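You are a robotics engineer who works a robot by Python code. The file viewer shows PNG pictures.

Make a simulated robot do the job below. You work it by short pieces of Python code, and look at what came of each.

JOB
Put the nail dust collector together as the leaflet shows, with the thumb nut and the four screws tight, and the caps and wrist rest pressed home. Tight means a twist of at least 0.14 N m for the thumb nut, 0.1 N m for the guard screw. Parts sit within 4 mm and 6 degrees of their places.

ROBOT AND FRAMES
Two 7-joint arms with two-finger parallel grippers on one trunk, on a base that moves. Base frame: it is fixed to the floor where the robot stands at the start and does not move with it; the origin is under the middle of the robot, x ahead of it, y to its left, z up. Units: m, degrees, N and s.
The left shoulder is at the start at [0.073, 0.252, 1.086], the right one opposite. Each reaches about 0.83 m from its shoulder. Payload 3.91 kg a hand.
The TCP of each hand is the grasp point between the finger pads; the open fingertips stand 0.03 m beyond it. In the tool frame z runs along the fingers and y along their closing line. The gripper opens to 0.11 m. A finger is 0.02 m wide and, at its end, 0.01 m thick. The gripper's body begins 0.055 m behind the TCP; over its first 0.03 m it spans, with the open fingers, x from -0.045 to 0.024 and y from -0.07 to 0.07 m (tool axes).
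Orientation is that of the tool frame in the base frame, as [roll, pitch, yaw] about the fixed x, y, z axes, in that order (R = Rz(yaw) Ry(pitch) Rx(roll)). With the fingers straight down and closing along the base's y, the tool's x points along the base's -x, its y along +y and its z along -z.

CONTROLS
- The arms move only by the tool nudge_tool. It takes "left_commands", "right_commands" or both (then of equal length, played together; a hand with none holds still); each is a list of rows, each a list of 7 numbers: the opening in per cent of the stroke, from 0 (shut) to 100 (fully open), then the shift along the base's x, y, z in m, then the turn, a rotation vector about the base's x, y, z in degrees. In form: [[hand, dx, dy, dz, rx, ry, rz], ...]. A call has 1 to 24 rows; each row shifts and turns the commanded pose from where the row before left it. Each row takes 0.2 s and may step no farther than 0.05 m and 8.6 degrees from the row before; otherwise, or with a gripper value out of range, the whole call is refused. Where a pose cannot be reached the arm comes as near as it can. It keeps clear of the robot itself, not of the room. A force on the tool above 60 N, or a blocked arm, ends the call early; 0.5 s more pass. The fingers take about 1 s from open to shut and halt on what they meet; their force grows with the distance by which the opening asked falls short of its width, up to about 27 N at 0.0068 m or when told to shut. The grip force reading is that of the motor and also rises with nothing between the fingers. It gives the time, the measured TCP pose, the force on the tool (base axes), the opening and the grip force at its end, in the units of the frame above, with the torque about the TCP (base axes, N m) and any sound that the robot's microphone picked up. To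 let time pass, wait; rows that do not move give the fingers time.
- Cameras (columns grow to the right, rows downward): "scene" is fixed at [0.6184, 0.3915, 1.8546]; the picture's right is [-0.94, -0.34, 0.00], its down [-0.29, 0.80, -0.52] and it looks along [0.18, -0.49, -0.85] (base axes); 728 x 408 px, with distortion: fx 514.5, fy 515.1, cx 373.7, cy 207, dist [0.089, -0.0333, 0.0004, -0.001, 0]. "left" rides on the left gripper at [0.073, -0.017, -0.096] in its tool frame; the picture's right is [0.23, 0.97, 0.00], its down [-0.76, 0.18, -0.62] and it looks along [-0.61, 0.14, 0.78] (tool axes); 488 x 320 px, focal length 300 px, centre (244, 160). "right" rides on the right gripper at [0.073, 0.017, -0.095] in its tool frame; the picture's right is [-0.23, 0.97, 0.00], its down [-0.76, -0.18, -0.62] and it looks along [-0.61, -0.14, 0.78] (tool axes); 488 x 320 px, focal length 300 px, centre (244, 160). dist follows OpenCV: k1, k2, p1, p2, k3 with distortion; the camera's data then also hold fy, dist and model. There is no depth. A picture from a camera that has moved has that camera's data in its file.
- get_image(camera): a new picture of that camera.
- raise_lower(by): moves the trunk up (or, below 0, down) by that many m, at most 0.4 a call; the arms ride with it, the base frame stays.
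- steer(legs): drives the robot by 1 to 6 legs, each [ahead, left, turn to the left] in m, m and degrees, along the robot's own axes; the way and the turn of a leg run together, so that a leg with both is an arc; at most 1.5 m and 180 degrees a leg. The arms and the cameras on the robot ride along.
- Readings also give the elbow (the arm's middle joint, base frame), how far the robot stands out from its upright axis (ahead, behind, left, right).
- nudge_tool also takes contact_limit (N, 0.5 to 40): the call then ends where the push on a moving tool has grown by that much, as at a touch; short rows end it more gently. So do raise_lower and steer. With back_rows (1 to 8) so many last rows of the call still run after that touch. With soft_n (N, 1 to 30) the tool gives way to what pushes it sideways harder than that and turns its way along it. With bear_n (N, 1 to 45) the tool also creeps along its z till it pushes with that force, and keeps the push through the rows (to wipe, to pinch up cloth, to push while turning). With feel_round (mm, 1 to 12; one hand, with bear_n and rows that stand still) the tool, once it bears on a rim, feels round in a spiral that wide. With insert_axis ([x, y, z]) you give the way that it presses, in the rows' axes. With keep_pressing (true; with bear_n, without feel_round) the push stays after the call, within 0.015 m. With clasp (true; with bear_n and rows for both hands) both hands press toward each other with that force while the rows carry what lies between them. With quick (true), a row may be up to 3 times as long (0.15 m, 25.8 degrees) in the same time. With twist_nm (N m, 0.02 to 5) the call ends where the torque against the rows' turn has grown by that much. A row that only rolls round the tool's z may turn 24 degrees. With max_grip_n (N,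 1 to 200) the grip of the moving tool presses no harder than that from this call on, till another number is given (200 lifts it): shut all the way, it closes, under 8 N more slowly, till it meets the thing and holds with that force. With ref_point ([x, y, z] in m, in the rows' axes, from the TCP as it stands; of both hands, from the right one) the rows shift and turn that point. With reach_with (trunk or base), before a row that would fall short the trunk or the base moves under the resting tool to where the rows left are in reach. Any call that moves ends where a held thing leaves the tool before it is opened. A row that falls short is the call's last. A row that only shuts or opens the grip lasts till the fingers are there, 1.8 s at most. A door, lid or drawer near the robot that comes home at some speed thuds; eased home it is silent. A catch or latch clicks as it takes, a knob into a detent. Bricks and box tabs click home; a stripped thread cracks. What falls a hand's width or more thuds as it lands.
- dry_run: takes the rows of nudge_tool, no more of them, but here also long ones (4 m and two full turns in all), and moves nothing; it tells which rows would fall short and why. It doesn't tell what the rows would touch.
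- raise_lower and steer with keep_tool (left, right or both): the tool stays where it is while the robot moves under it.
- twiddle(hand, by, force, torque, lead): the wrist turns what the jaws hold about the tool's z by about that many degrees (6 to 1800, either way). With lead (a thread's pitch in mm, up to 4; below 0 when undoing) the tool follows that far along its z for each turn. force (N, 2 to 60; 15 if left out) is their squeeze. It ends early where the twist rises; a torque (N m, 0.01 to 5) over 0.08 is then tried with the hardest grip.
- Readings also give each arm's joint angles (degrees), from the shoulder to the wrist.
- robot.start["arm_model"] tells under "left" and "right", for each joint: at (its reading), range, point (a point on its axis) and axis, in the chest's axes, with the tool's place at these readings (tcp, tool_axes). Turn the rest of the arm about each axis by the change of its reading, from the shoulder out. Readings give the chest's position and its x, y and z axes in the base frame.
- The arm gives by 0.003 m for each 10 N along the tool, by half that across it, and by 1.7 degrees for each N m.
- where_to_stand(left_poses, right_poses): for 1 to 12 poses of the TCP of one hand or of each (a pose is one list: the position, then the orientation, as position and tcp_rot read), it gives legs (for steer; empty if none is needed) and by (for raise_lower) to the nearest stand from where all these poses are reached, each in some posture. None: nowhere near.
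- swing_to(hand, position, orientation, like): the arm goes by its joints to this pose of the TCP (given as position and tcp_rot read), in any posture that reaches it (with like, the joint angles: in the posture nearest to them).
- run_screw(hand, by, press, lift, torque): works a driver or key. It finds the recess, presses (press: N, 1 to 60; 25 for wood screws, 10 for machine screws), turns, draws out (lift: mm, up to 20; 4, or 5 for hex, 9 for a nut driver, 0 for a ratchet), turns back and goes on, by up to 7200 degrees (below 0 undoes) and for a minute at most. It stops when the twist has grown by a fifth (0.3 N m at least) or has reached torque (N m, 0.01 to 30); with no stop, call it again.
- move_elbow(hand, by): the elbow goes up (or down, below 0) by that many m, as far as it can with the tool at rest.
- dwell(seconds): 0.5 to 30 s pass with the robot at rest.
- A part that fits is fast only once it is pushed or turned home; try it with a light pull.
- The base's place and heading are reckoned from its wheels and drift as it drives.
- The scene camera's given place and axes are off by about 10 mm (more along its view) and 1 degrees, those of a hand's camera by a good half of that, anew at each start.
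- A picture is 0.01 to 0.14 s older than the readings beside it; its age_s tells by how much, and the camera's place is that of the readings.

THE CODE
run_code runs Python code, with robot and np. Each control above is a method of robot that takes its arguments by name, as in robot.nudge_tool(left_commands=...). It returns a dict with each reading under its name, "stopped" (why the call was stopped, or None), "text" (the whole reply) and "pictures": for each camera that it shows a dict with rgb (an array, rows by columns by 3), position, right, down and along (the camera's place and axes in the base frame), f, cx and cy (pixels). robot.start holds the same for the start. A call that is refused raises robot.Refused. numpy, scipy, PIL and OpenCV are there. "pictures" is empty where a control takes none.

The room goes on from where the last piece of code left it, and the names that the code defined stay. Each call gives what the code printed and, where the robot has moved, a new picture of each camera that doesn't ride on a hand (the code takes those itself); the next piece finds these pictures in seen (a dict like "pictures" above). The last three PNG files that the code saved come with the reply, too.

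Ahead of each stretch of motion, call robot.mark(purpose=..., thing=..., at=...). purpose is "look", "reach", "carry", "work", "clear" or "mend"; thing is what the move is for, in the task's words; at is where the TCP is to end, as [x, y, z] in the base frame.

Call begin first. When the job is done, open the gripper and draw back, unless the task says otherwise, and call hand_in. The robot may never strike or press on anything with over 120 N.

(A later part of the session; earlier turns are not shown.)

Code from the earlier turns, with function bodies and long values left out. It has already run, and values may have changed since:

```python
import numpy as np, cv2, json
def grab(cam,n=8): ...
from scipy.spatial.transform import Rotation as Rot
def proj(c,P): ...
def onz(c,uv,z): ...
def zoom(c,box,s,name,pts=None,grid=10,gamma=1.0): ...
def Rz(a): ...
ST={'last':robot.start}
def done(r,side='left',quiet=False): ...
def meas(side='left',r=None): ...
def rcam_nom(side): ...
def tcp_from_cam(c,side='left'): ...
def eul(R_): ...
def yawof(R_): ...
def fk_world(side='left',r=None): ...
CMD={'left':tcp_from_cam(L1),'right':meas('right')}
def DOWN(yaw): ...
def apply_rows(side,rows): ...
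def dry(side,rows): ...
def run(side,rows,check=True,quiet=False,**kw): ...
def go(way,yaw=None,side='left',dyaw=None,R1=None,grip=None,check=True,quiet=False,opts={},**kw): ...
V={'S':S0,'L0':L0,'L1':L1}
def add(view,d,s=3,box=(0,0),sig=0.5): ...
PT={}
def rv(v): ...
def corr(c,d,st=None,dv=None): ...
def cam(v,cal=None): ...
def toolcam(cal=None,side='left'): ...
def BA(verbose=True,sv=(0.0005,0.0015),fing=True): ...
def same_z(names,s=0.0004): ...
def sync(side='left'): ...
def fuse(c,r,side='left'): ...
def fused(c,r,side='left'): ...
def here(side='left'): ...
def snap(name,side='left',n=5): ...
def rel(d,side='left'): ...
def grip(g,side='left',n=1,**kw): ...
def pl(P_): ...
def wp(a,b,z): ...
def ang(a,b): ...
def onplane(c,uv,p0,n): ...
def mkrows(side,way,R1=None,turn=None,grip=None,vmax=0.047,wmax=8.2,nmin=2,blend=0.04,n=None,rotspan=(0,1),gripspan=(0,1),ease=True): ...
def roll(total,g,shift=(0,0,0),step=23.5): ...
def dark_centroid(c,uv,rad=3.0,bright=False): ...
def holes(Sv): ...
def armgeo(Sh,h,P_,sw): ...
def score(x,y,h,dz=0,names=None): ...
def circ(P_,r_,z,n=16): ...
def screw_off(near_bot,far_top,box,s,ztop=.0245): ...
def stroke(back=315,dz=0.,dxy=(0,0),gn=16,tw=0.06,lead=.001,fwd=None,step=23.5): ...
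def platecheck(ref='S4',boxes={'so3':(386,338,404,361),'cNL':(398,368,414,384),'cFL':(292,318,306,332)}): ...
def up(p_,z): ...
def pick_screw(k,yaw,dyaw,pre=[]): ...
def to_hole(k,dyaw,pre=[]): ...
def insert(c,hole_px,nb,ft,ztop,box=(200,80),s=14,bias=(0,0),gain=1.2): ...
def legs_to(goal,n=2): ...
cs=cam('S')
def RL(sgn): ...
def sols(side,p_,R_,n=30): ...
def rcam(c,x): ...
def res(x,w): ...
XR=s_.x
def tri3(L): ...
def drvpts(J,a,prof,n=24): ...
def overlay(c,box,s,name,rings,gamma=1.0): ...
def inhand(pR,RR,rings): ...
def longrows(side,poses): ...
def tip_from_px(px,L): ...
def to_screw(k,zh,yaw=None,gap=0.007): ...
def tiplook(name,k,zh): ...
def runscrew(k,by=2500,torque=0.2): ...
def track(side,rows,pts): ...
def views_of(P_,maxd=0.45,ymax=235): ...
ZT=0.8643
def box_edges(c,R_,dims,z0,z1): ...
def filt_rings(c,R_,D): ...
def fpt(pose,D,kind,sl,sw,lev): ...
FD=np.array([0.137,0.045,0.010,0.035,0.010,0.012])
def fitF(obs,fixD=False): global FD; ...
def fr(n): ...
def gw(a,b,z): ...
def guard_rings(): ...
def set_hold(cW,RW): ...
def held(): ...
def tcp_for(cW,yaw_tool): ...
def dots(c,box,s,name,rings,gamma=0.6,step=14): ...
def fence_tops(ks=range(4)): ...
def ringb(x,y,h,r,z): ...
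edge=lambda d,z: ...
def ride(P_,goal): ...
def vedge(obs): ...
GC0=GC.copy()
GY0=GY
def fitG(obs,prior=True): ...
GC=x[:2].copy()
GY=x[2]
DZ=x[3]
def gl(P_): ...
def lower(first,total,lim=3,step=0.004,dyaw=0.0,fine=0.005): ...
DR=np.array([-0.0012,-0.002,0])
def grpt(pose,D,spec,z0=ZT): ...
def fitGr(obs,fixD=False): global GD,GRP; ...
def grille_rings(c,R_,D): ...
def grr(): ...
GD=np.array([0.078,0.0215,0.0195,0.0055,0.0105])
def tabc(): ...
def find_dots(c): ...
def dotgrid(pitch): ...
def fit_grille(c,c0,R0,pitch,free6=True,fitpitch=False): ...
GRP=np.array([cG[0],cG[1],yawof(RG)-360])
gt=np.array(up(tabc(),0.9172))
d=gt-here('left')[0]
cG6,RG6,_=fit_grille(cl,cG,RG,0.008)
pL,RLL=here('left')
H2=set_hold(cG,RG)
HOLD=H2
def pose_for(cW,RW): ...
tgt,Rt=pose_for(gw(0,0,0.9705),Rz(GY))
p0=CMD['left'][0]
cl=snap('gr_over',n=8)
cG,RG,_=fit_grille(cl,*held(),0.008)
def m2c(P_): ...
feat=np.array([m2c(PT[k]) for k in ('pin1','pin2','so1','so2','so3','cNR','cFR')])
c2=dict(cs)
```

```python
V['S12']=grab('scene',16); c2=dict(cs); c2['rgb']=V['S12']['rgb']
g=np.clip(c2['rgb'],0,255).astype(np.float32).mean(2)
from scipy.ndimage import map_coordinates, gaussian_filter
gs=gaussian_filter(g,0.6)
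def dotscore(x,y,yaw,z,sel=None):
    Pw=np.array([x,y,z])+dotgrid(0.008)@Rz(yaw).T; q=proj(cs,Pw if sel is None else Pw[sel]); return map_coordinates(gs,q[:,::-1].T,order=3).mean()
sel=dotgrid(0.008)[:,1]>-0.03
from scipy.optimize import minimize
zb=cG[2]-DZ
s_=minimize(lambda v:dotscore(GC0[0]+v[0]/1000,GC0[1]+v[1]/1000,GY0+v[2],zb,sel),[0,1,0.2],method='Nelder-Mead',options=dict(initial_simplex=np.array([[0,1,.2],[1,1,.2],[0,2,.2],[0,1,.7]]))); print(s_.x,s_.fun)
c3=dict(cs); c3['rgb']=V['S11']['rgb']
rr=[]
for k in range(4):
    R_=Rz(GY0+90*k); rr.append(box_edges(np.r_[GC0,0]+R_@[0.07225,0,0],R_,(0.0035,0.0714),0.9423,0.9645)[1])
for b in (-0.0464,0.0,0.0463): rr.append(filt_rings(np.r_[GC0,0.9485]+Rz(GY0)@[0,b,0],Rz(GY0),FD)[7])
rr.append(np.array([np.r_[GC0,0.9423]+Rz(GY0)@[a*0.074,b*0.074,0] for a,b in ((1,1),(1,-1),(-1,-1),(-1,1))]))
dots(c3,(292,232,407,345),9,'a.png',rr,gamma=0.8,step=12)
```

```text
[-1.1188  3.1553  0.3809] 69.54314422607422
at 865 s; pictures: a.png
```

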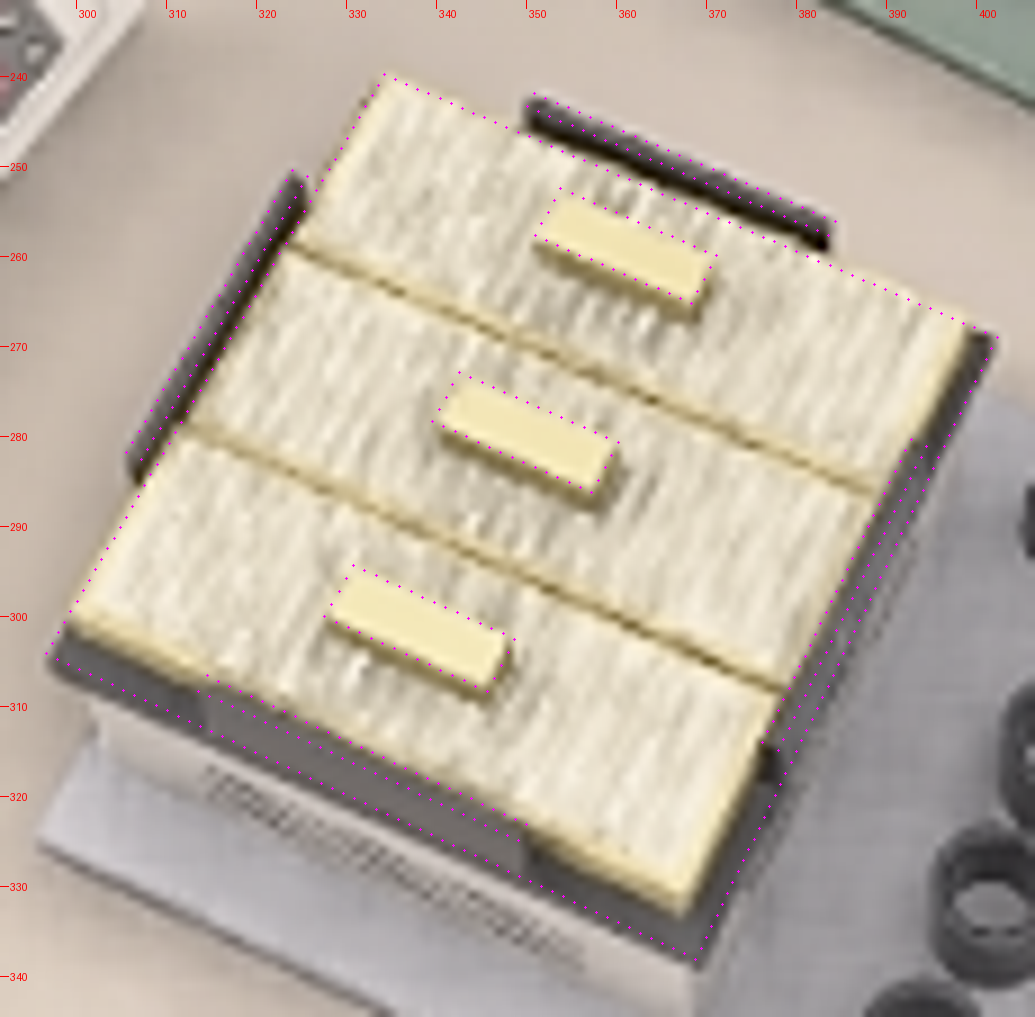

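```python
HOLD=set_hold(cG,RG)
ax=Rz(GY)@[0.25,0,0]+np.array([0,0,0.15]); d=Rz(GY)@[0,-0.0012,0]
r=run('left',[[0.,float(d[0]),float(d[1]),-0.0015,float(ax[0]),float(ax[1]),float(ax[2])]],contact_limit=3)
cl=snap('gr_over2',n=8); cG,RG,_=fit_grille(cl,*held(),0.008); print(gl(cG),eul(Rz(-GY)@RG))
V['S12']=grab('scene',16); gs=gaussian_filter(np.clip(V['S12']['rgb'],0,255).astype(np.float32).mean(2),0.6); zb=cG[2]-DZ
def scene_grille(zb):
    s_=minimize(lambda v:dotscore(GC0[0]+v[0]/1000,GC0[1]+v[1]/1000,GY0+v[2],zb,sel),[0,1,0.2],method='Nelder-Mead',options=dict(initial_simplex=np.array([[0,1,.2],[1,1,.2],[0,2,.2],[0,1,.7]]))); print('scene: minus (0,1.2):',s_.x-[0,1.2,0],s_.fun)
scene_grille(zb)
```

```text
t 865.2 stopped: None
  left position=[0.7912, -0.0277, 1.0193] tcp_rot=[-180.0, -0.4, -5.1] wrist_force=[-0.2, -1.1, -1.6] torque=[-0.12, 0.02, 0.01] width=0.0055 grasp_force=26.5 joint angles=[102.8, 121.6, -58.8, 113.1, -75.2, 100.2, 30.7] elbow=[0.528, 0.1249, 1.1482]
  >> left joints allow a turn about the tool's z of: [200.0, -160.0]
  cam-tcp [ 0.7914 -0.0282  1.02  ] yaw 355.0 minus cmd mm [ 0.2  1.  -0.9] deg [-0.31  0.03 -0.39]
dots 155 of 162 rms 0.15 shift mm [ 0.   -0.01 -0.02] rot deg [-0.01 -0.01 -0.  ] pitch 8.0
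[ 0.0005 -0.0004  0.9677] [-0.2712 -0.0041 -0.2287]
scene: minus (0,1.2): [-1.666   0.6502  0.3706] 68.80856323242188
at 865 s; pictures: scene
```

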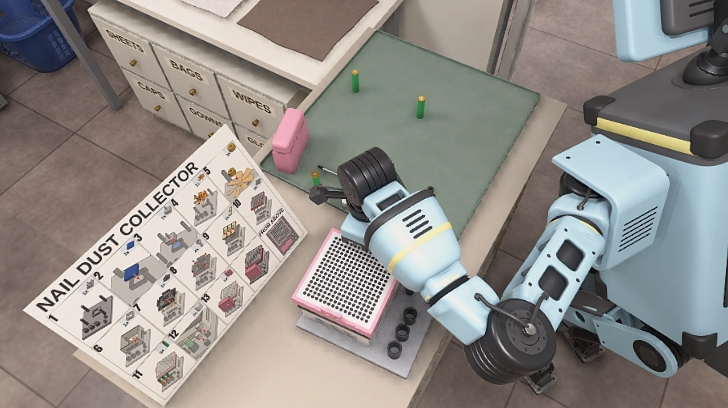

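```python
r=run('left',[[0.,0,0,-0.002,0,0,0]]*12,contact_limit=3)
cl=snap('gr_down',n=6); cG,RG,_=fit_grille(cl,*held(),0.008); print(gl(cG),eul(Rz(-GY)@RG))
V['S13']=grab('scene',8); c2=dict(cs); c2['rgb']=V['S13']['rgb']; zoom(c2,(285,225,425,355),7,'b.png',grid=20)
```

```text
t 867.1 stopped: stopped in row 7 (left hand): the force on the tool changed by as much as was asked; the commanded pose now lies on the row's line, as far along as the tool got
  left position=[0.7913, -0.0272, 1.0113] tcp_rot=[-179.8, -0.2, -4.8] wrist_force=[0.0, -0.3, 0.9] torque=[0.02, 0.08, -0.01] width=0.0055 grasp_force=26.7 joint angles=[102.5, 121.7, -60.3, 113.5, -75.8, 98.7, 30.7] elbow=[0.5262, 0.1247, 1.1481]
  >> left joints allow a turn about the tool's z of: [200.0, -160.0] | stopped in row 7 (left hand): the force on the tool changed by as much as was asked; the commanded pose now lies on the row's line, as far along as the tool got
  cam-tcp [ 0.7918 -0.0281  1.0109] yaw 355.2 minus cmd mm [ 0.6  1.  14. ] deg [-0.13  0.09 -0.22]
dots 155 of 161 rms 0.16 shift mm [-0.01  0.07  0.18] rot deg [ 0.14  0.01 -0.  ] pitch 8.0
[ 0.0005 -0.0001  0.959 ] [ 0.058   0.1073 -0.0585]
at 867 s; pictures: scene, b.png
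```

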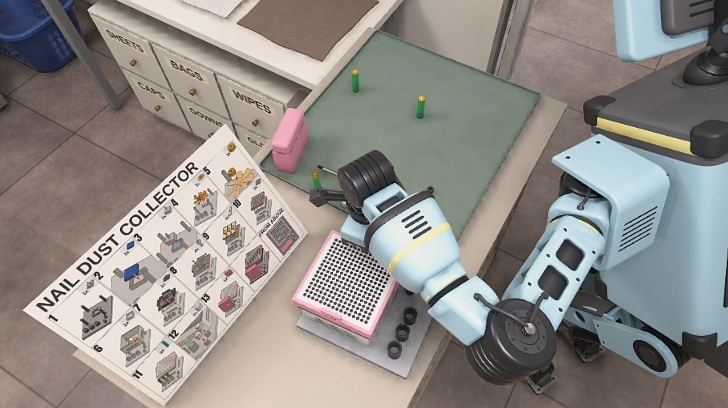

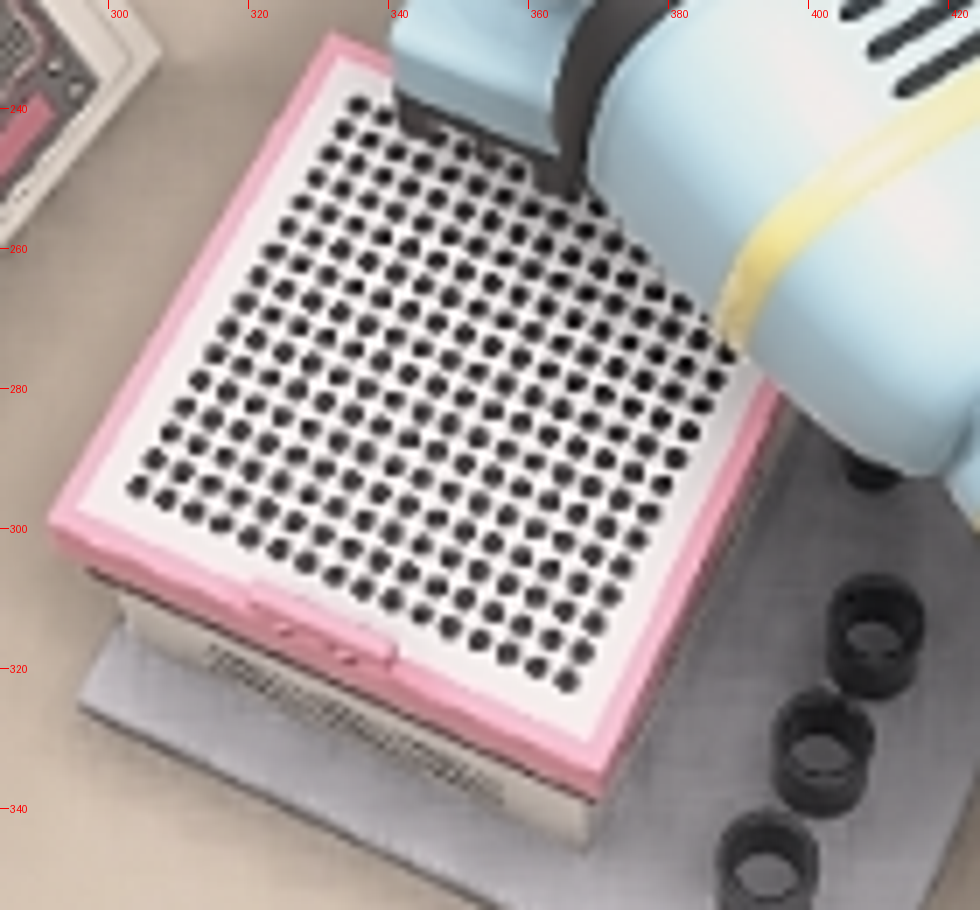

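```python
robot.mark(purpose='work',thing='grille',at=[float(x) for x in CMD['left'][0]-[0,0,0.002]])
r=run('left',[[0.,0,0,-0.0012,0,0,0]]*2+[[0.,0,0,0,0,0,0]]*2)
cl=snap('gr_down2',n=6); cG,RG,_=fit_grille(cl,*held(),0.008); print(gl(cG),eul(Rz(-GY)@RG))
```

```text
t 867.9 stopped: None
  left position=[0.7913, -0.0272, 1.0113] tcp_rot=[-179.8, -0.2, -4.8] wrist_force=[0.2, 0.8, 5.6] torque=[0.0, 0.1, -0.03] width=0.0055 grasp_force=27.0 joint angles=[102.5, 121.7, -60.3, 113.5, -75.8, 98.7, 30.7] elbow=[0.5262, 0.1247, 1.1481]
  >> left joints allow a turn about the tool's z of: [200.0, -160.0]
  cam-tcp [ 0.7917 -0.0281  1.0109] yaw 355.2 minus cmd mm [-0.  -0.   2.4] deg [ 0.   -0.01 -0.  ]
dots 155 of 160 rms 0.15 shift mm [-0.01  0.07  0.2 ] rot deg [ 0.15  0.03 -0.  ] pitch 8.0
[ 0.0004 -0.0001  0.9591] [ 0.0655  0.1116 -0.0569]
at 868 s; pictures: scene
```

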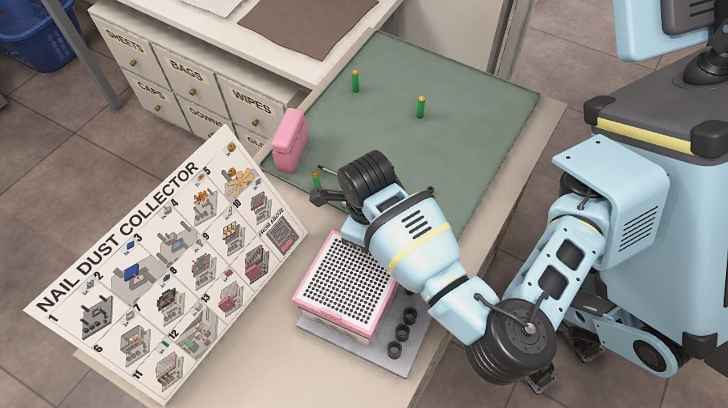

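```python
p0=CMD['left'][0]+np.array([0,0,0.002])
robot.mark(purpose='clear',thing='grille',at=[float(x) for x in up(p0,1.045)])
rows=[[0.,0,0,0.002,0,0,0],[18.,0,0,0,0,0,0]]
r=run('left',rows,check=False,quiet=True)
r=go([up(p0,1.045)],grip=30,vmax=0.02)
cl=snap('gr_placed',n=6); cG,RG,_=fit_grille(cl,cG,RG,0.008); print(gl(cG),eul(Rz(-GY)@RG))
zoom(cl,(0,0,488,320),2.2,'a.png',grid=50)
B2=np.array(PT['bat2'])+DR; print(B2)
for k in ('so1','so2','so3','pin1','pin2'): print(k,m2c(PT[k]).round(4))
```

```text
t 870.0 stopped: None
  left position=[0.7907, -0.0277, 1.0462] tcp_rot=[-179.8, -0.2, -4.8] wrist_force=[0.2, 0.6, 0.5] torque=[0.02, -0.01, 0.01] width=0.0335 grasp_force=0.0 joint angles=[95.6, 122.9, -51.6, 111.2, -71.4, 100.3, 29.8] elbow=[0.5301, 0.1171, 1.1692]
  >> left joints allow a turn about the tool's z of: [200.0, -160.0]
  cam-tcp [ 0.7911 -0.0288  1.0457] yaw 355.2 minus cmd mm [-0.7 -0.7  0.7] deg [ 0.01  0.02 -0.  ]
dots 163 of 170 rms 0.15 shift mm [ 0.4  -0.56  0.22] rot deg [-0.03 -0.01  0.02] pitch 8.0
[ 0.0009 -0.0006  0.9593] [ 0.0403  0.0999 -0.0342]
[ 0.8202 -0.4705  0.9284]
so1 [0.6803 0.0413 0.9014]
so2 [0.6833 0.0771 0.9016]
so3 [0.6864 0.1127 0.9015]
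pin1 [ 0.6566 -0.0084  0.8997]
pin2 [ 0.6982 -0.0121  0.9   ]
at 870 s; pictures: scene, a.png
```

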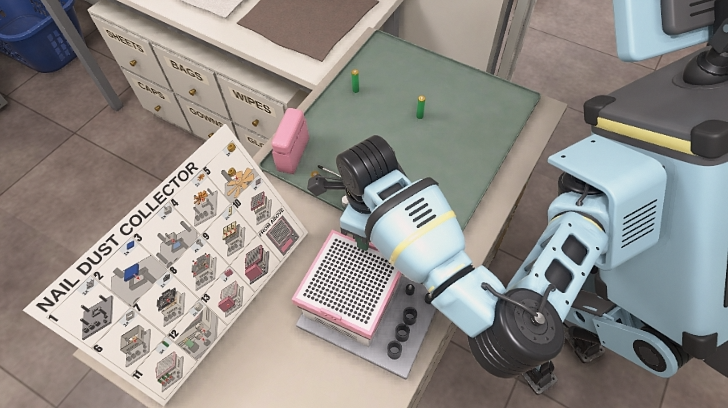

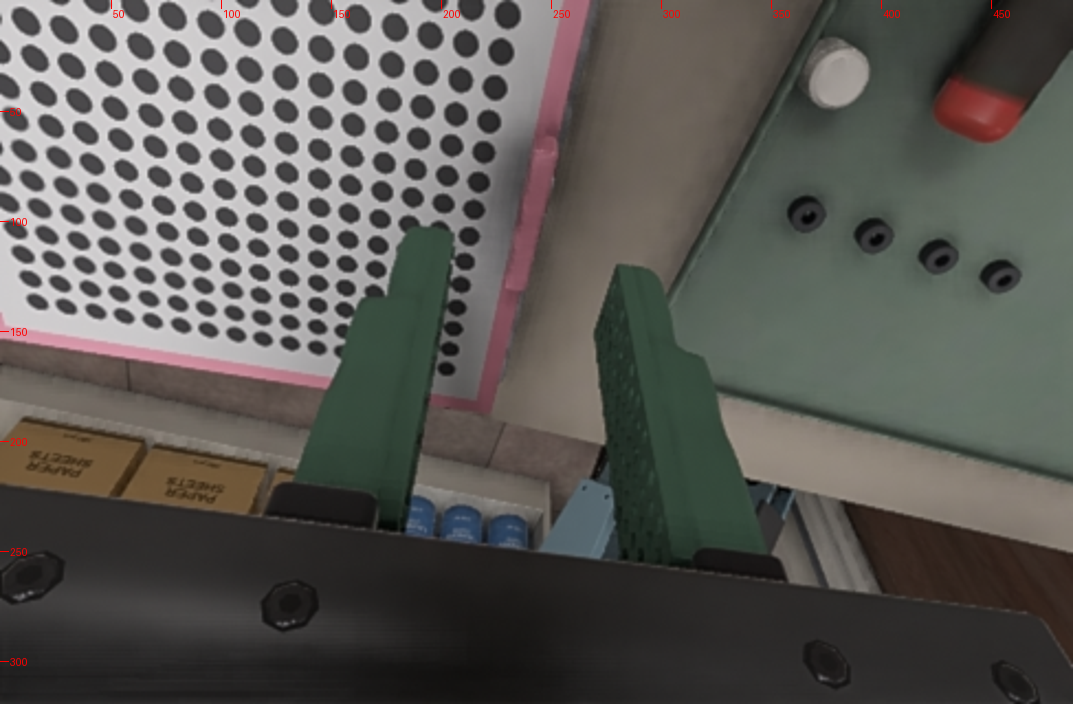

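```python
def cyl_rings(c,r,z0,z1,n=28):
    t=np.linspace(0,2*np.pi,n,endpoint=False); return [np.stack([c[0]+r*np.cos(t),c[1]+r*np.sin(t),np.full(n,z)],1) for z in (z0,z1)]
YC=265.0; ZC=0.937
robot.mark(purpose='reach',thing='cell (first)',at=[float(x) for x in up(B2,ZC)])
r=go([up(B2,1.03),up(B2,0.968)],yaw=YC,rotspan=(0,0.8),blend=0.06,grip=31)
cl=snap('b2_hov',n=6); dots(cl,(180,40,310,170),8,'a.png',cyl_rings(B2,0.009,ZT,0.9275),gamma=0.8,step=30)
```

```text
t 874.2 stopped: None
  left position=[0.8199, -0.4708, 0.9688] tcp_rot=[-179.9, -0.2, -94.9] wrist_force=[-0.1, 0.8, 0.1] torque=[0.01, -0.01, 0.0] width=0.0335 grasp_force=0.1 joint angles=[-20.0, 139.4, 45.7, 96.0, -61.9, 72.6, -15.1] elbow=[0.7396, -0.1827, 1.2386]
  >> left joints allow a turn about the tool's z of: [160.0, -190.0]
  cam-tcp [ 0.82   -0.4713  0.9686] yaw 265.1 minus cmd mm [-0.2 -0.8  0.6] deg [-0.2  -0.13  0.11]
at 874 s; pictures: scene, a.png
```

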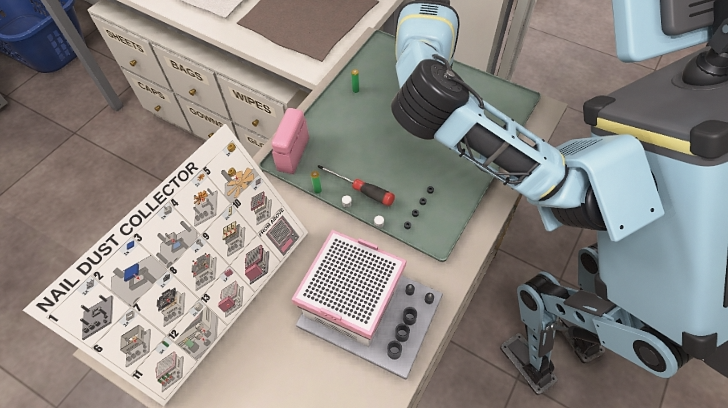

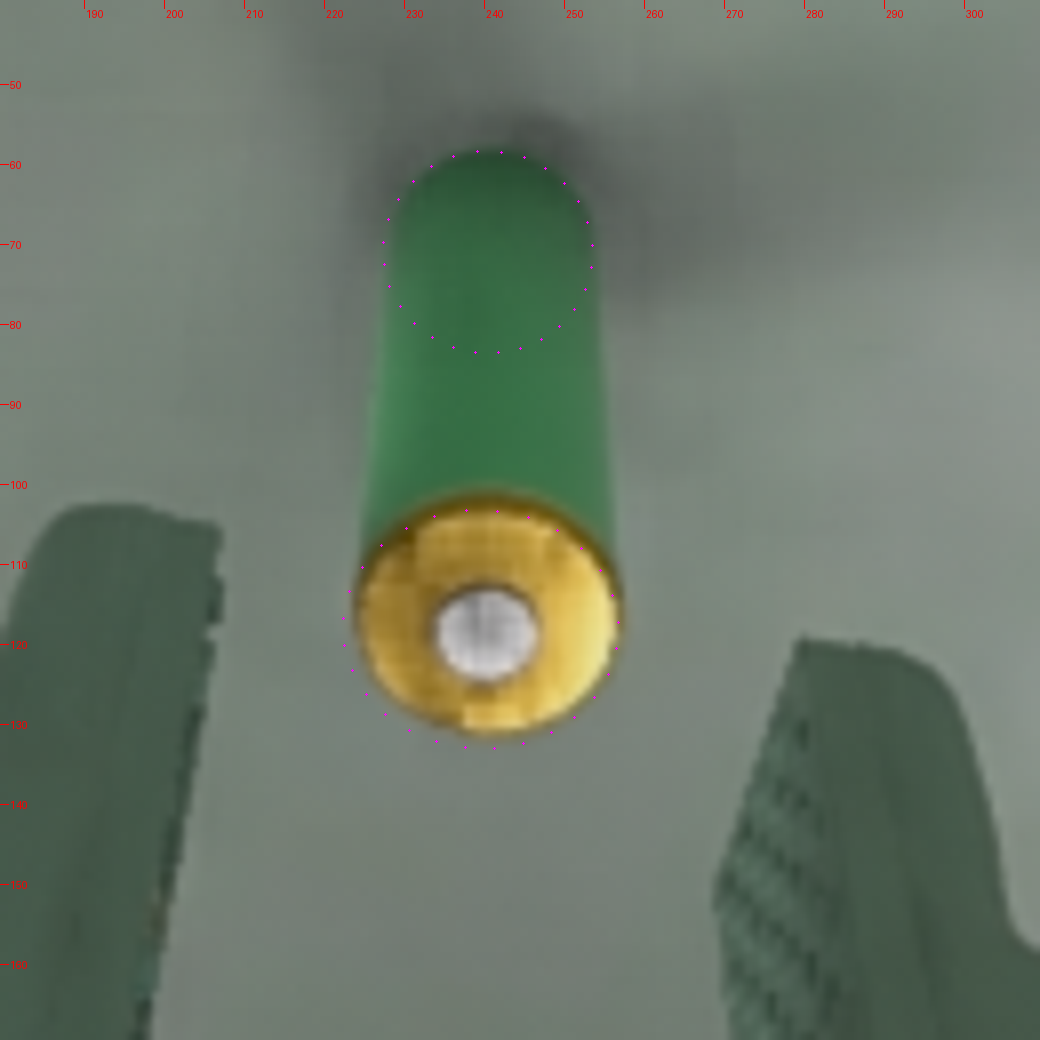

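```python
r=go([up(B2,ZC)],vmax=0.014)
r=grip(0,n=1,max_grip_n=20)
cl=snap('b2_grip',n=4); dots(cl,(180,40,310,190),7,'a.png',cyl_rings(B2,0.009,ZT,0.927),gamma=0.8,step=30)
pL,RLL=here('left'); print(RLL.T@(np.array(up(B2,ZT))-pL))
SO={k:m2c(PT[k]) for k in ('so1','so2','so3','pin1','pin2')}
def cellpath(B,S,zt=1.066): return [up(B,1.0),np.array([0.79,-0.2,zt-0.01]),np.array([0.735,-0.04,zt]),up(S,zt),up(S,0.982)]
for k in ('so3','so2','so1'):
    rows=mkrows('left',cellpath(B2,SO[k]),blend=0.05); print(k,len(rows),dry('left',rows))
```

```text
t 875.4 stopped: None
  left position=[0.8202, -0.4698, 0.9364] tcp_rot=[-179.9, -0.2, -94.9] wrist_force=[-0.5, 0.4, 0.0] torque=[-0.01, 0.03, -0.01] width=0.0335 grasp_force=0.0 joint angles=[-22.5, 139.4, 44.0, 97.2, -64.0, 68.7, -14.2] elbow=[0.7443, -0.1873, 1.2256]
  >> left joints allow a turn about the tool's z of: [160.0, -190.0]
  cam-tcp [ 0.8204 -0.4696  0.9368] yaw 265.1 minus cmd mm [ 0.2  0.9 -0.2] deg [-0.21 -0.15  0.09]
t 876.9 stopped: None
  left position=[0.8199, -0.47, 0.9363] tcp_rot=[-179.9, -0.2, -94.9] wrist_force=[0.6, 0.4, 0.5] torque=[-0.04, 0.02, -0.05] width=0.0169 grasp_force=15.8 joint angles=[-22.5, 139.4, 44.0, 97.3, -64.0, 68.6, -14.1] elbow=[0.7443, -0.1873, 1.2256]
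  >> left joints allow a turn about the tool's z of: [160.0, -190.0]
  cam-tcp [ 0.82   -0.4698  0.9366] yaw 265.1 minus cmd mm [-0.2  0.8 -0.4] deg [-0.23 -0.13  0.11]
[ 0.0005 -0.0001  0.0723]
so3 19 left hand would fall short: row 9 (row 9: joint 6 at its end (1 is at the shoulder); short by 0.045 m and 0.0 degrees; another posture of the arm reaches the last pose; with reach_with the robot looks for a place from which the rows are in reach)
so2 19 left hand would fall short: row 9 (row 9: joint 6 at its end (1 is at the shoulder); short by 0.03 m and 0.0 degrees; another posture of the arm reaches the last pose; with reach_with the robot looks for a place from which the rows are in reach)
so1 18 every row is in reach
at 877 s; pictures: scene, a.png
```

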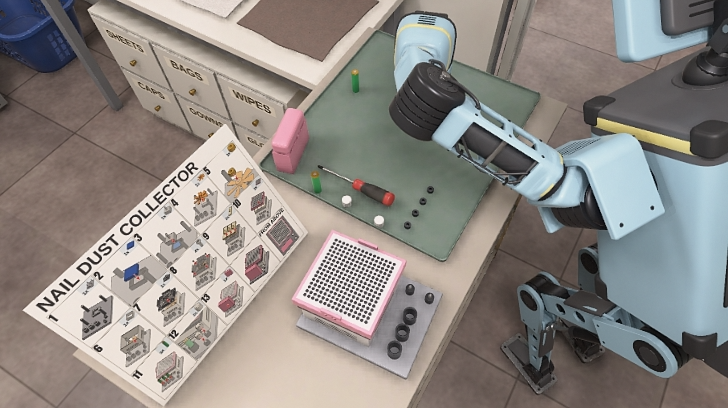

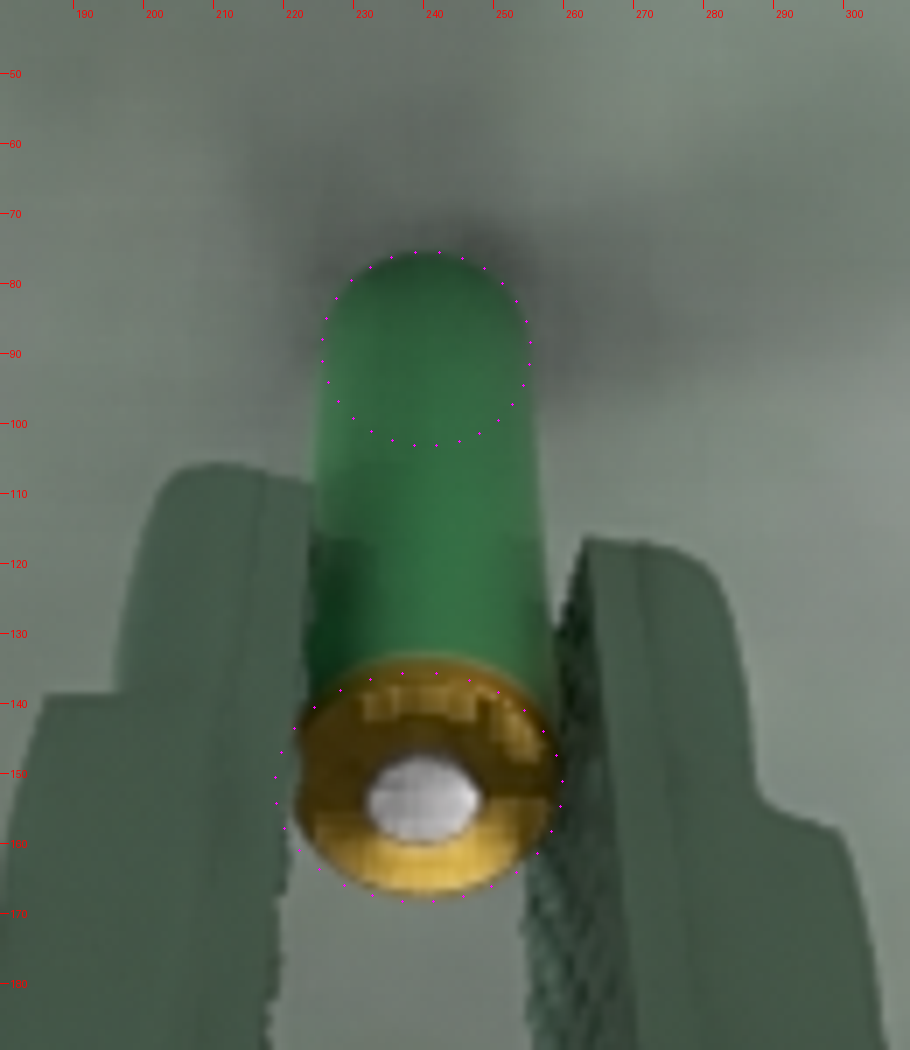

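```python
def trypath(way,**kw):
    rows=mkrows('left',way,**kw); t=dry('left',rows); return len(rows),('ok' if 'every row' in t else t[26:120])
S=SO['so3']
for nm,way in {
 'a':[up(B2,1.0),(0.79,-0.2,1.0),(0.745,-0.08,1.064),up(S,1.064),up(S,0.982)],
 'b':[up(B2,1.0),(0.82,-0.2,1.0),(0.76,-0.08,1.064),up(S,1.064),up(S,0.982)],
 'c':[up(B2,1.0),(0.77,-0.2,1.0),(0.73,-0.08,1.064),up(S,1.064),up(S,0.982)],
 'd':[up(B2,1.0),(0.77,-0.2,1.0),(0.69,-0.06,1.0),(0.675,0.02,1.0),up(S,1.0),up(S,0.982)],
 'e':[up(B2,1.0),(0.77,-0.2,1.02),(0.685,-0.06,1.02),(0.675,0.02,1.02),up(S,1.02),up(S,0.982)],
 'f':[up(B2,1.0),(0.79,-0.2,1.056),(0.735,-0.04,1.066),up(S,1.066),up(S,0.982)]}.items():
    print(nm,[trypath(way,blend=0.04,vmax=v) for v in (0.047,0.04,0.033)])
```

```text
a [(20, 'ok'), (22, 'ok'), (26, 'ok')]
b [(20, 'ok'), (22, 'ok'), (26, 'ok')]
c [(20, 'ok'), (22, 'ok'), (26, 'ok')]
d [(18, 'ok'), (21, 'ok'), (24, 'ok')]
e [(19, 'ok'), (21, 'ok'), (25, 'ok')]
f [(20, ': row 9 (row 9: joint 6 at its end (1 is at the shoulder); short by 0.021 m and 0.0 degrees; a'), (22, 'ok'), (26, 'ok')]
at 877 s; pictures: scene
```

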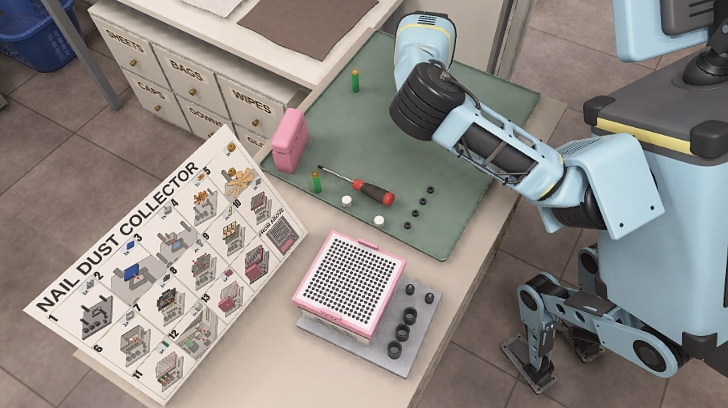

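```python
CB=np.array([0.0005,0.0001,0.0723])
def cell_to(B,k,via=None):
    S=SO[k]-DOWN(YC)@CB*[1,1,0]
    robot.mark(purpose='carry',thing='cell into socket '+k[-1],at=[float(x) for x in up(S,0.947)])
    way=[up(B,1.0)]+(via or [(0.77,-0.2,1.02)])+[(0.685,-0.06,1.022),up(S,1.022),up(S,0.982)]
    r=go(way,yaw=YC,blend=0.04,vmax=0.042)
    cl=snap('c_'+k,n=8); pL,RLL=here('left'); b=pL+RLL@CB; print('bottom',b,'minus socket',((b-SO[k])*1000).round(1))
    rg=[cyl_rings(SO[k],rr,SO[k][2],SO[k][2])[0] for rr in (0.0105,0.013)]+cyl_rings(b,0.009,b[2],b[2])[:1]
    dots(cl,(195,35,285,125),11,'a.png',rg,gamma=0.6,step=40); zoom(cl,(0,0,488,320),2.2,'b.png',grid=50,gamma=0.8)
    return cl,b
cl,b=cell_to(B2,'so3')
```

```text
t 882.2 stopped: stopped in row 18 (left hand): the held thing left the tool; the commanded pose is now the measured one
  left position=[0.6849, 0.0813, 1.0225] tcp_rot=[179.8, -0.3, -94.9] wrist_force=[0.5, 0.3, 0.4] torque=[0.01, 0.02, 0.01] width=0.0003 grasp_force=14.8 joint angles=[-56.6, 39.1, 113.9, 116.7, -79.5, 113.6, -77.1] elbow=[0.4086, 0.14, 1.0857]
  >> left joints allow a turn about the tool's z of: [90.0, -250.0] | stopped in row 18 (left hand): the held thing left the tool; the commanded pose is now the measured one
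  cam-tcp [0.6841 0.0809 1.0224] yaw 265.1 minus cmd mm [ -2.5 -32.3  40.4] deg [-0.25  0.2   0.07]
bottom [0.6837 0.0801 0.9501] minus socket [ -2.7 -32.6  48.6]
at 882 s; pictures: scene, a.png, b.png
```

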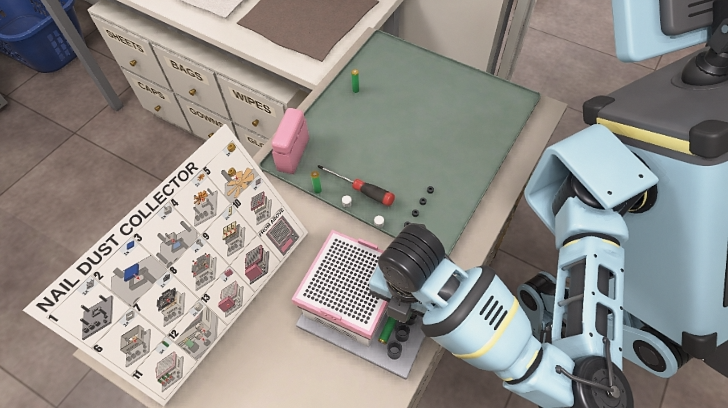

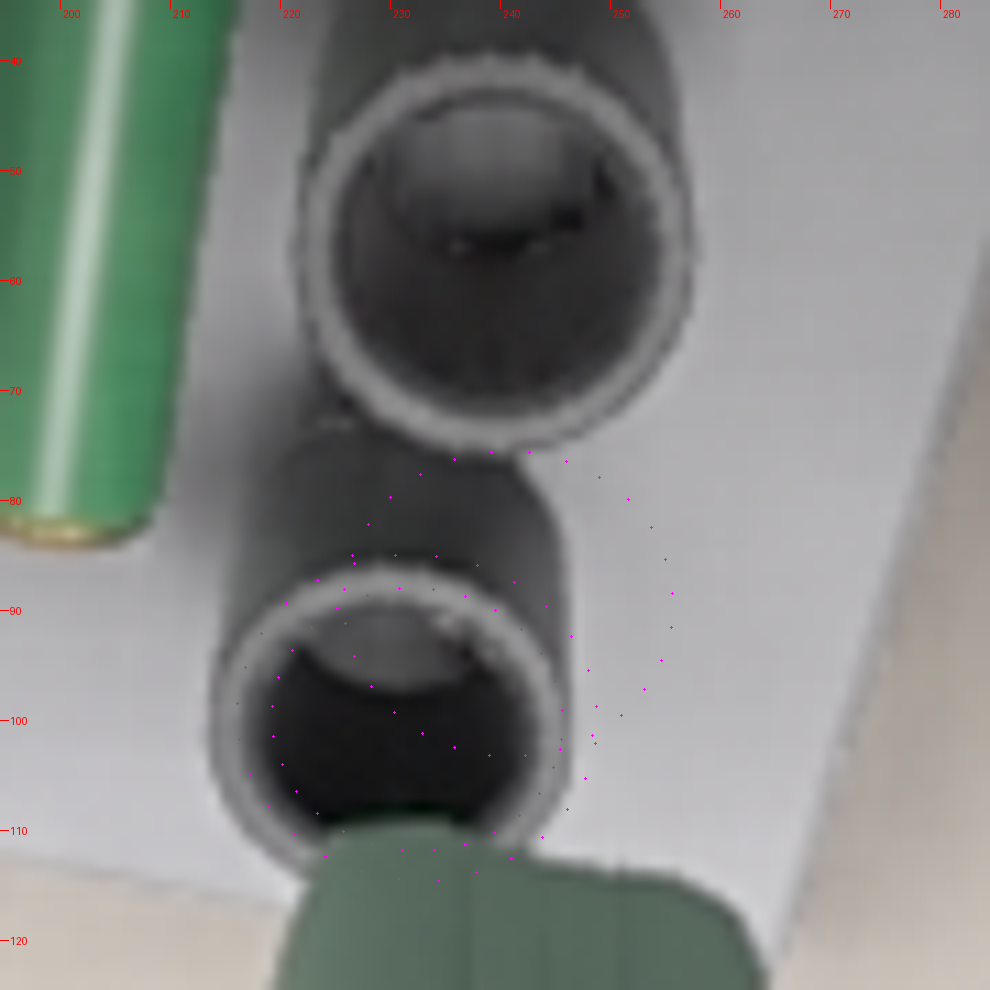

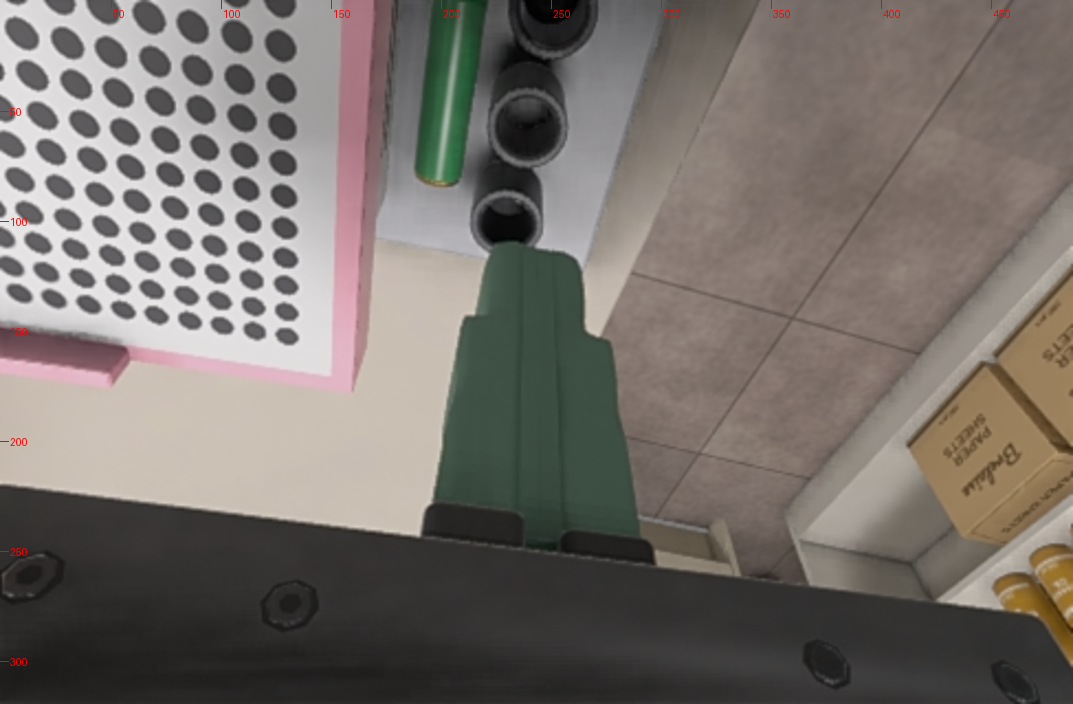

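```python
print(ST['last']['text'])
cl=snap('mis1',n=8); cG2,RG2,_=fit_grille(cl,cG,RG,0.008); print(gl(cG2),eul(Rz(-GY)@RG2))
V['S14']=grab('scene',12); c2=dict(cs); c2['rgb']=V['S14']['rgb']; zoom(c2,(340,270,440,380),9,'a.png',grid=10,pts=proj(cs,np.array([PT[k] for k in ('so2','so3','cNL','cFL')])),gamma=0.8)
zoom(cl,(150,0,300,130),7,'b.png',grid=10,gamma=0.7,pts=proj(cl,np.array([SO[k] for k in ('so2','so3')])))
```

```text
time_s: 882.2
left_position: [0.6849, 0.0813, 1.0225]
left_tcp_rot: [179.8, -0.3, -94.9]
left_wrist_force: [0.5, 0.3, 0.4]
left_torque: [0.01, 0.02, 0.01]
left_width: 0.0003
left_grasp_force: 14.8
left_joint angles: [-56.6, 39.1, 113.9, 116.7, -79.5, 113.6, -77.1]
left_elbow: [0.4086, 0.14, 1.0857]
right_position: [0.2132, -0.8172, 1.0783]
right_tcp_rot: [-179.7, 0.0, -60.1]
right_wrist_force: [-0.3, 0.9, 0.3]
right_torque: [0.01, -0.01, 0.01]
right_width: 0.0441
right_grasp_force: 0.0
right_joint angles: [170.5, 84.4, -100.6, 131.9, 121.3, -114.3, -106.0]
right_elbow: [-0.0609, -0.8584, 1.1245]
left joints allow a turn about the tool's z of: [90.0, -250.0]
trunk travel left (down, up): [-0.348, 0.167]
robot x, y, heading: [0.228, -0.3386, -40.3]
stands out: [0.389, 0.306, 0.668, 0.649]
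chest position: [0.2671, -0.376, 1.0923]
chest axes: [[0.6551, -0.5535, -0.5143], [0.6457, 0.7636, 0.0006], [0.3924, -0.3324, 0.8576]]
stopped in row 18 (left hand): the held thing left the tool; the commanded pose is now the measured one
dots 72 of 74 rms 0.17 shift mm [-1.19  1.3  -0.37] rot deg [-0.   -0.23 -0.11] pitch 8.0
[-0.0004  0.0006  0.9589] [ 0.0573 -0.128  -0.1456]
at 882 s; pictures: a.png, b.png
```

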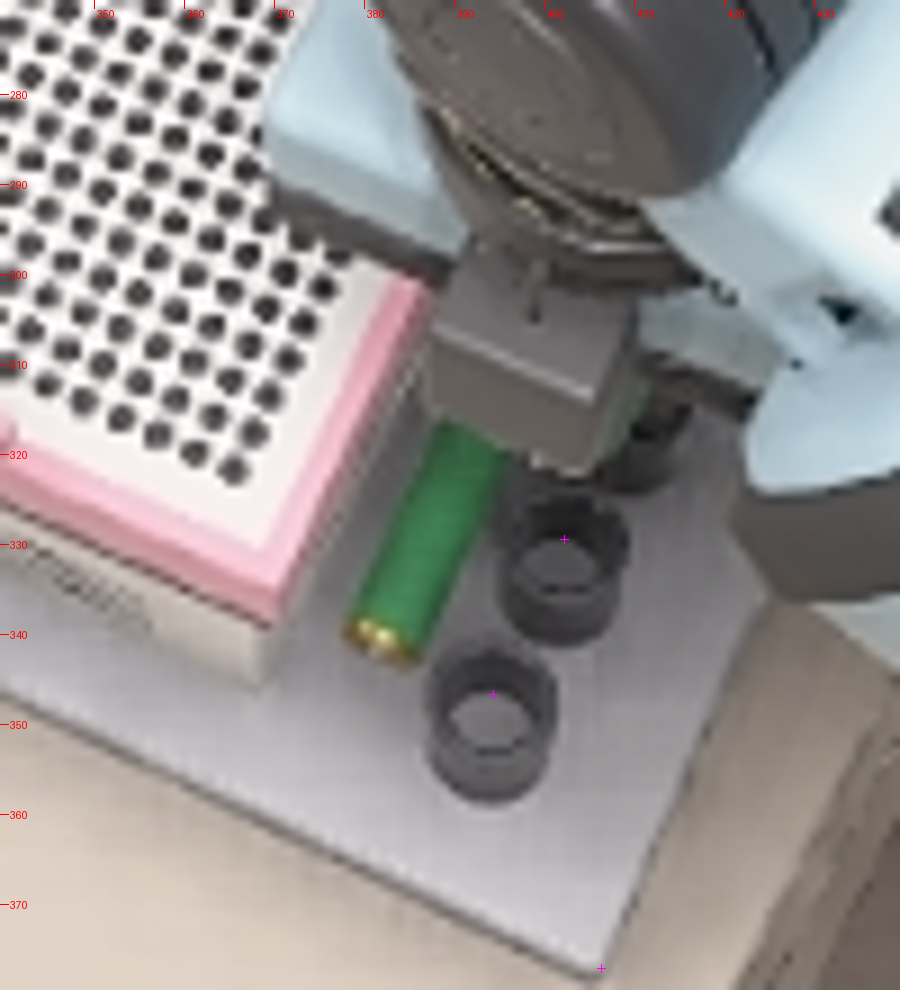

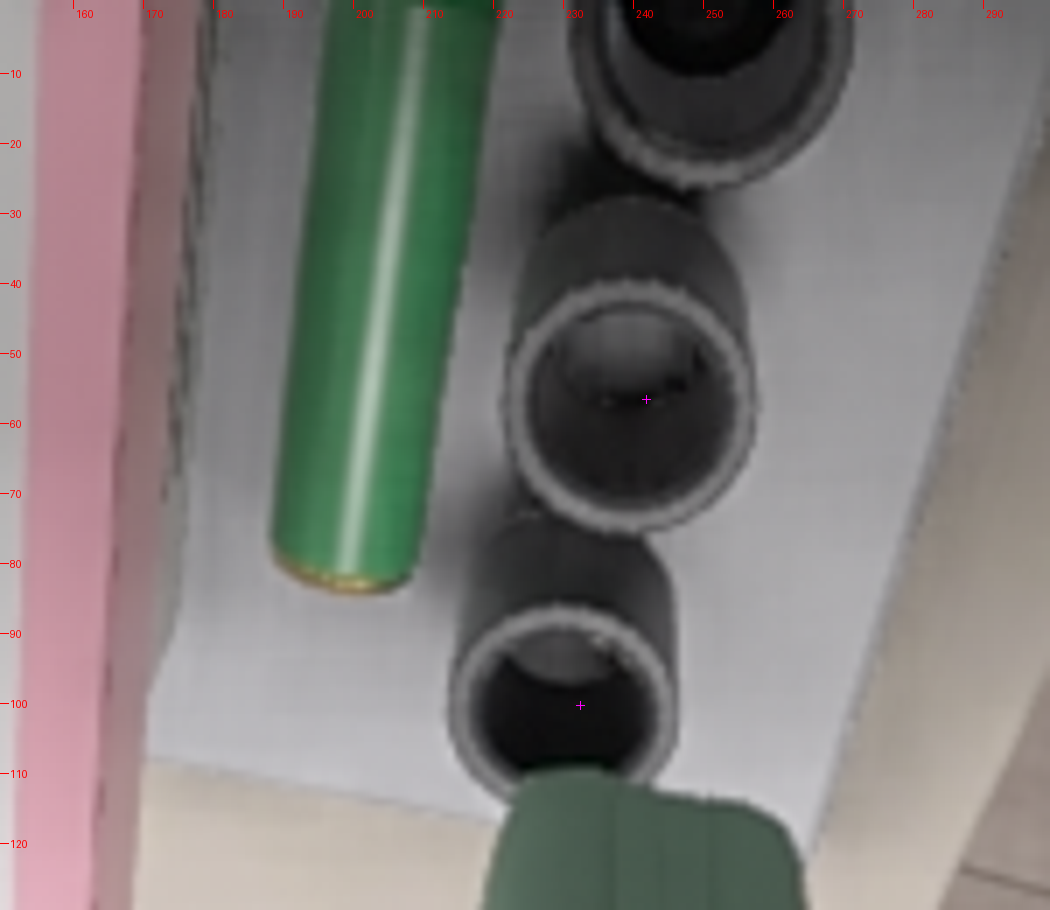

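```python
def chest_at(goal):
    x,y,h=ST['last']['robot x, y, heading']; c0=np.array(ST['last']['chest position']); A=np.array(ST['last']['chest axes']).T
    return (ride(c0,goal),Rz(goal[2]-h)@A)
SE=(0.283,-0.065,22.0); CH=chest_at(SE); print('depth',0.983*SE[0]-0.182*SE[1])
def tilt(yaw,ang):  # DOWN(yaw) pitched about tool y: ang>0 turns the fingers toward the tool's +x (camera on top)
    return DOWN(yaw)@Rot.from_euler('y',ang,degrees=True).as_matrix()
def best(side,p_,R_,sgn):
    s_=[o for o in sols(side,np.array(p_),R_,n=40) if o[0][5]*sgn>0 and o[0][0]>60 and o[0][1]<90]
    return [(np.round(o[0]).astype(int).tolist(),np.round(o[1],2).tolist(),round(float(o[2]))) for o in s_[:2]]
import warnings; warnings.filterwarnings('ignore')
print('push a',best('left',wp(-0.153,-0.035,0.91),DOWN(265),1)); print('push b',best('left',wp(-0.153,0.03,0.91),DOWN(265),1))
print('hover',best('left',wp(-0.153,-0.035,1.06),DOWN(265),1))
for al in (55,65): print('pick',al,tilt(265,al)[:,2].round(2),best('left',wp(-0.091,0.11,0.897),tilt(265,al),1))
print('ins',tilt(175,-25)[:,2].round(2),best('left',wp(-0.125,0.057,0.96),tilt(175,-25),1))
for k,p_ in dict(bat1=(1.004,-0.496,0.937),bat1hi=(1.004,-0.496,1.0),rest=(1.07,-0.25,0.965),resthi=(1.07,-0.25,1.03),so3=(0.688,0.115,0.95),so1hi=(0.68,0.043,1.07),pin1=(0.657,-0.006,0.92),cap2=(0.81,-0.14,0.9)).items():
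    print(k,best('right',p_,DOWN(85 if k[:2] in('so','pi') else 30),-1))
for k in ('left_position','left_elbow','right_position','right_elbow'): print(k,ride(ST['last'][k],SE).round(3))
c_=cam(V['mis1'])
for px in [(358,232),(361,262),(430,140),(487,80),(335,255),(325,236)]: print(px,onz(c_,px,0).round(2))
```

```text
depth 0.29001899999999997
push a [([104, 3, -72, 108, -101, 111, -16], [0.56, 0.3, 1.0], 4), ([104, 3, -72, 108, -101, 111, -17], [0.56, 0.3, 0.99], 4)]
push b [([154, 8, -121, 112, -64, 58, -30], [0.51, 0.32, 1.25], 16), ([113, 16, -79, 112, -94, 101, -22], [0.53, 0.37, 1.04], 14)]
hover [([147, 6, -87, 101, -63, 91, -22], [0.53, 0.31, 1.23], 23), ([148, 7, -88, 101, -63, 90, -22], [0.53, 0.31, 1.24], 22)]
pick 55 [-0.07 -0.82 -0.57] [([127, 33, -112, 89, -24, 58, -91], [0.47, 0.45, 1.1], 35), ([143, 22, -140, 89, 7, 55, -114], [0.49, 0.41, 1.18], 7)]
pick 65 [-0.08 -0.9  -0.42] [([114, 35, -97, 86, -27, 63, -91], [0.46, 0.46, 1.04], 50), ([119, 34, -106, 86, -20, 61, -96], [0.46, 0.45, 1.07], 41)]
ins [ 0.42 -0.04 -0.91] [([107, 20, -67, 124, -116, 103, -114], [0.51, 0.39, 1.02], 12), ([167, 14, -126, 124, -88, 42, -102], [0.46, 0.33, 1.31], 3)]
bat1 [([140, 21, 113, 52, -122, -79, 106], [0.77, -0.3, 1.17], 30), ([97, 60, -30, 51, 54, -111, 150], [0.71, -0.47, 1.03], 4)]
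bat1hi [([139, 21, 99, 47, -113, -91, 106], [0.77, -0.3, 1.17], 24), ([136, 65, -91, 47, 86, -103, 153], [0.7, -0.48, 1.12], 12)]
rest [([132, 4, 102, 34, -106, -92, 135], [0.77, -0.2, 1.14], 23), ([119, 6, 58, 34, -61, -106, 137], [0.77, -0.21, 1.09], 9)]
resthi [([134, 9, 89, 21, -96, -102, 141], [0.77, -0.23, 1.16], 13), ([133, 9, 85, 21, -92, -102, 141], [0.77, -0.23, 1.15], 13)]
so3 []
so1hi [([142, 21, -82, 106, 113, -99, -155], [0.76, -0.25, 1.2], 16), ([129, 18, -67, 106, 105, -112, -151], [0.77, -0.23, 1.14], 3)]
pin1 [([126, 30, -89, 126, 95, -90, -146], [0.78, -0.29, 1.11], 18), ([109, 27, -72, 126, 88, -106, -146], [0.77, -0.28, 1.03], 9)]
cap2 [([93, 51, -54, 116, 80, -110, -130], [0.73, -0.42, 0.99], 5), ([91, 50, -51, 116, 79, -111, -130], [0.73, -0.42, 0.98], 4)]
left_position [0.124 0.535 1.022]
left_elbow [-0.057  0.317  1.086]
right_position [ 0.7   -0.301  1.078]
right_elbow [ 0.609 -0.562  1.124]
(358, 232) [-0.17  1.34  0.  ]
(361, 262) [-0.3   1.64  0.  ]
(430, 140) [-0.26  0.67  0.  ]
(487, 80) [-0.33  0.37  0.  ]
(335, 255) [-0.11  1.59  0.  ]
(325, 236) [0.01 1.4  0.  ]
at 882 s; pictures: none, as the robot has not moved
```

```python
robot.mark(purpose='mend',thing='cell (first)',at=[0.124,0.535,1.022])
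r=robot.steer(legs=legs_to(SE,n=3)); done(r); print(r['robot x, y, heading'],r['stands out'])
CURST=4; CMD['left']=here('left'); CMD['right']=here('right')
CH=(np.array(r['chest position']),np.array(r['chest axes']).T)
V['S15']=grab('scene',12); c2=dict(cs); c2['rgb']=V['S15']['rgb']; zoom(c2,(350,265,450,380),9,'a.png',grid=10,gamma=0.8)
c=rcam(snap('rE0','right'),XR); zoom(c,(0,0,488,320),2.2,'b.png',grid=50)
```

```text
t 886.4 stopped: None
  left position=[0.1257, 0.5407, 1.0214] tcp_rot=[179.9, -0.3, -33.0] wrist_force=[0.1, -0.1, -0.9] torque=[-0.02, 0.02, -0.03] width=0.0003 grasp_force=14.5 joint angles=[-56.5, 39.1, 113.8, 116.6, -79.5, 113.6, -77.1] elbow=[-0.0533, 0.3251, 1.0832]
[0.2768, -0.0617, 21.7] [0.389, 0.307, 0.67, 0.649]
at 886 s; pictures: scene, a.png, b.png
```

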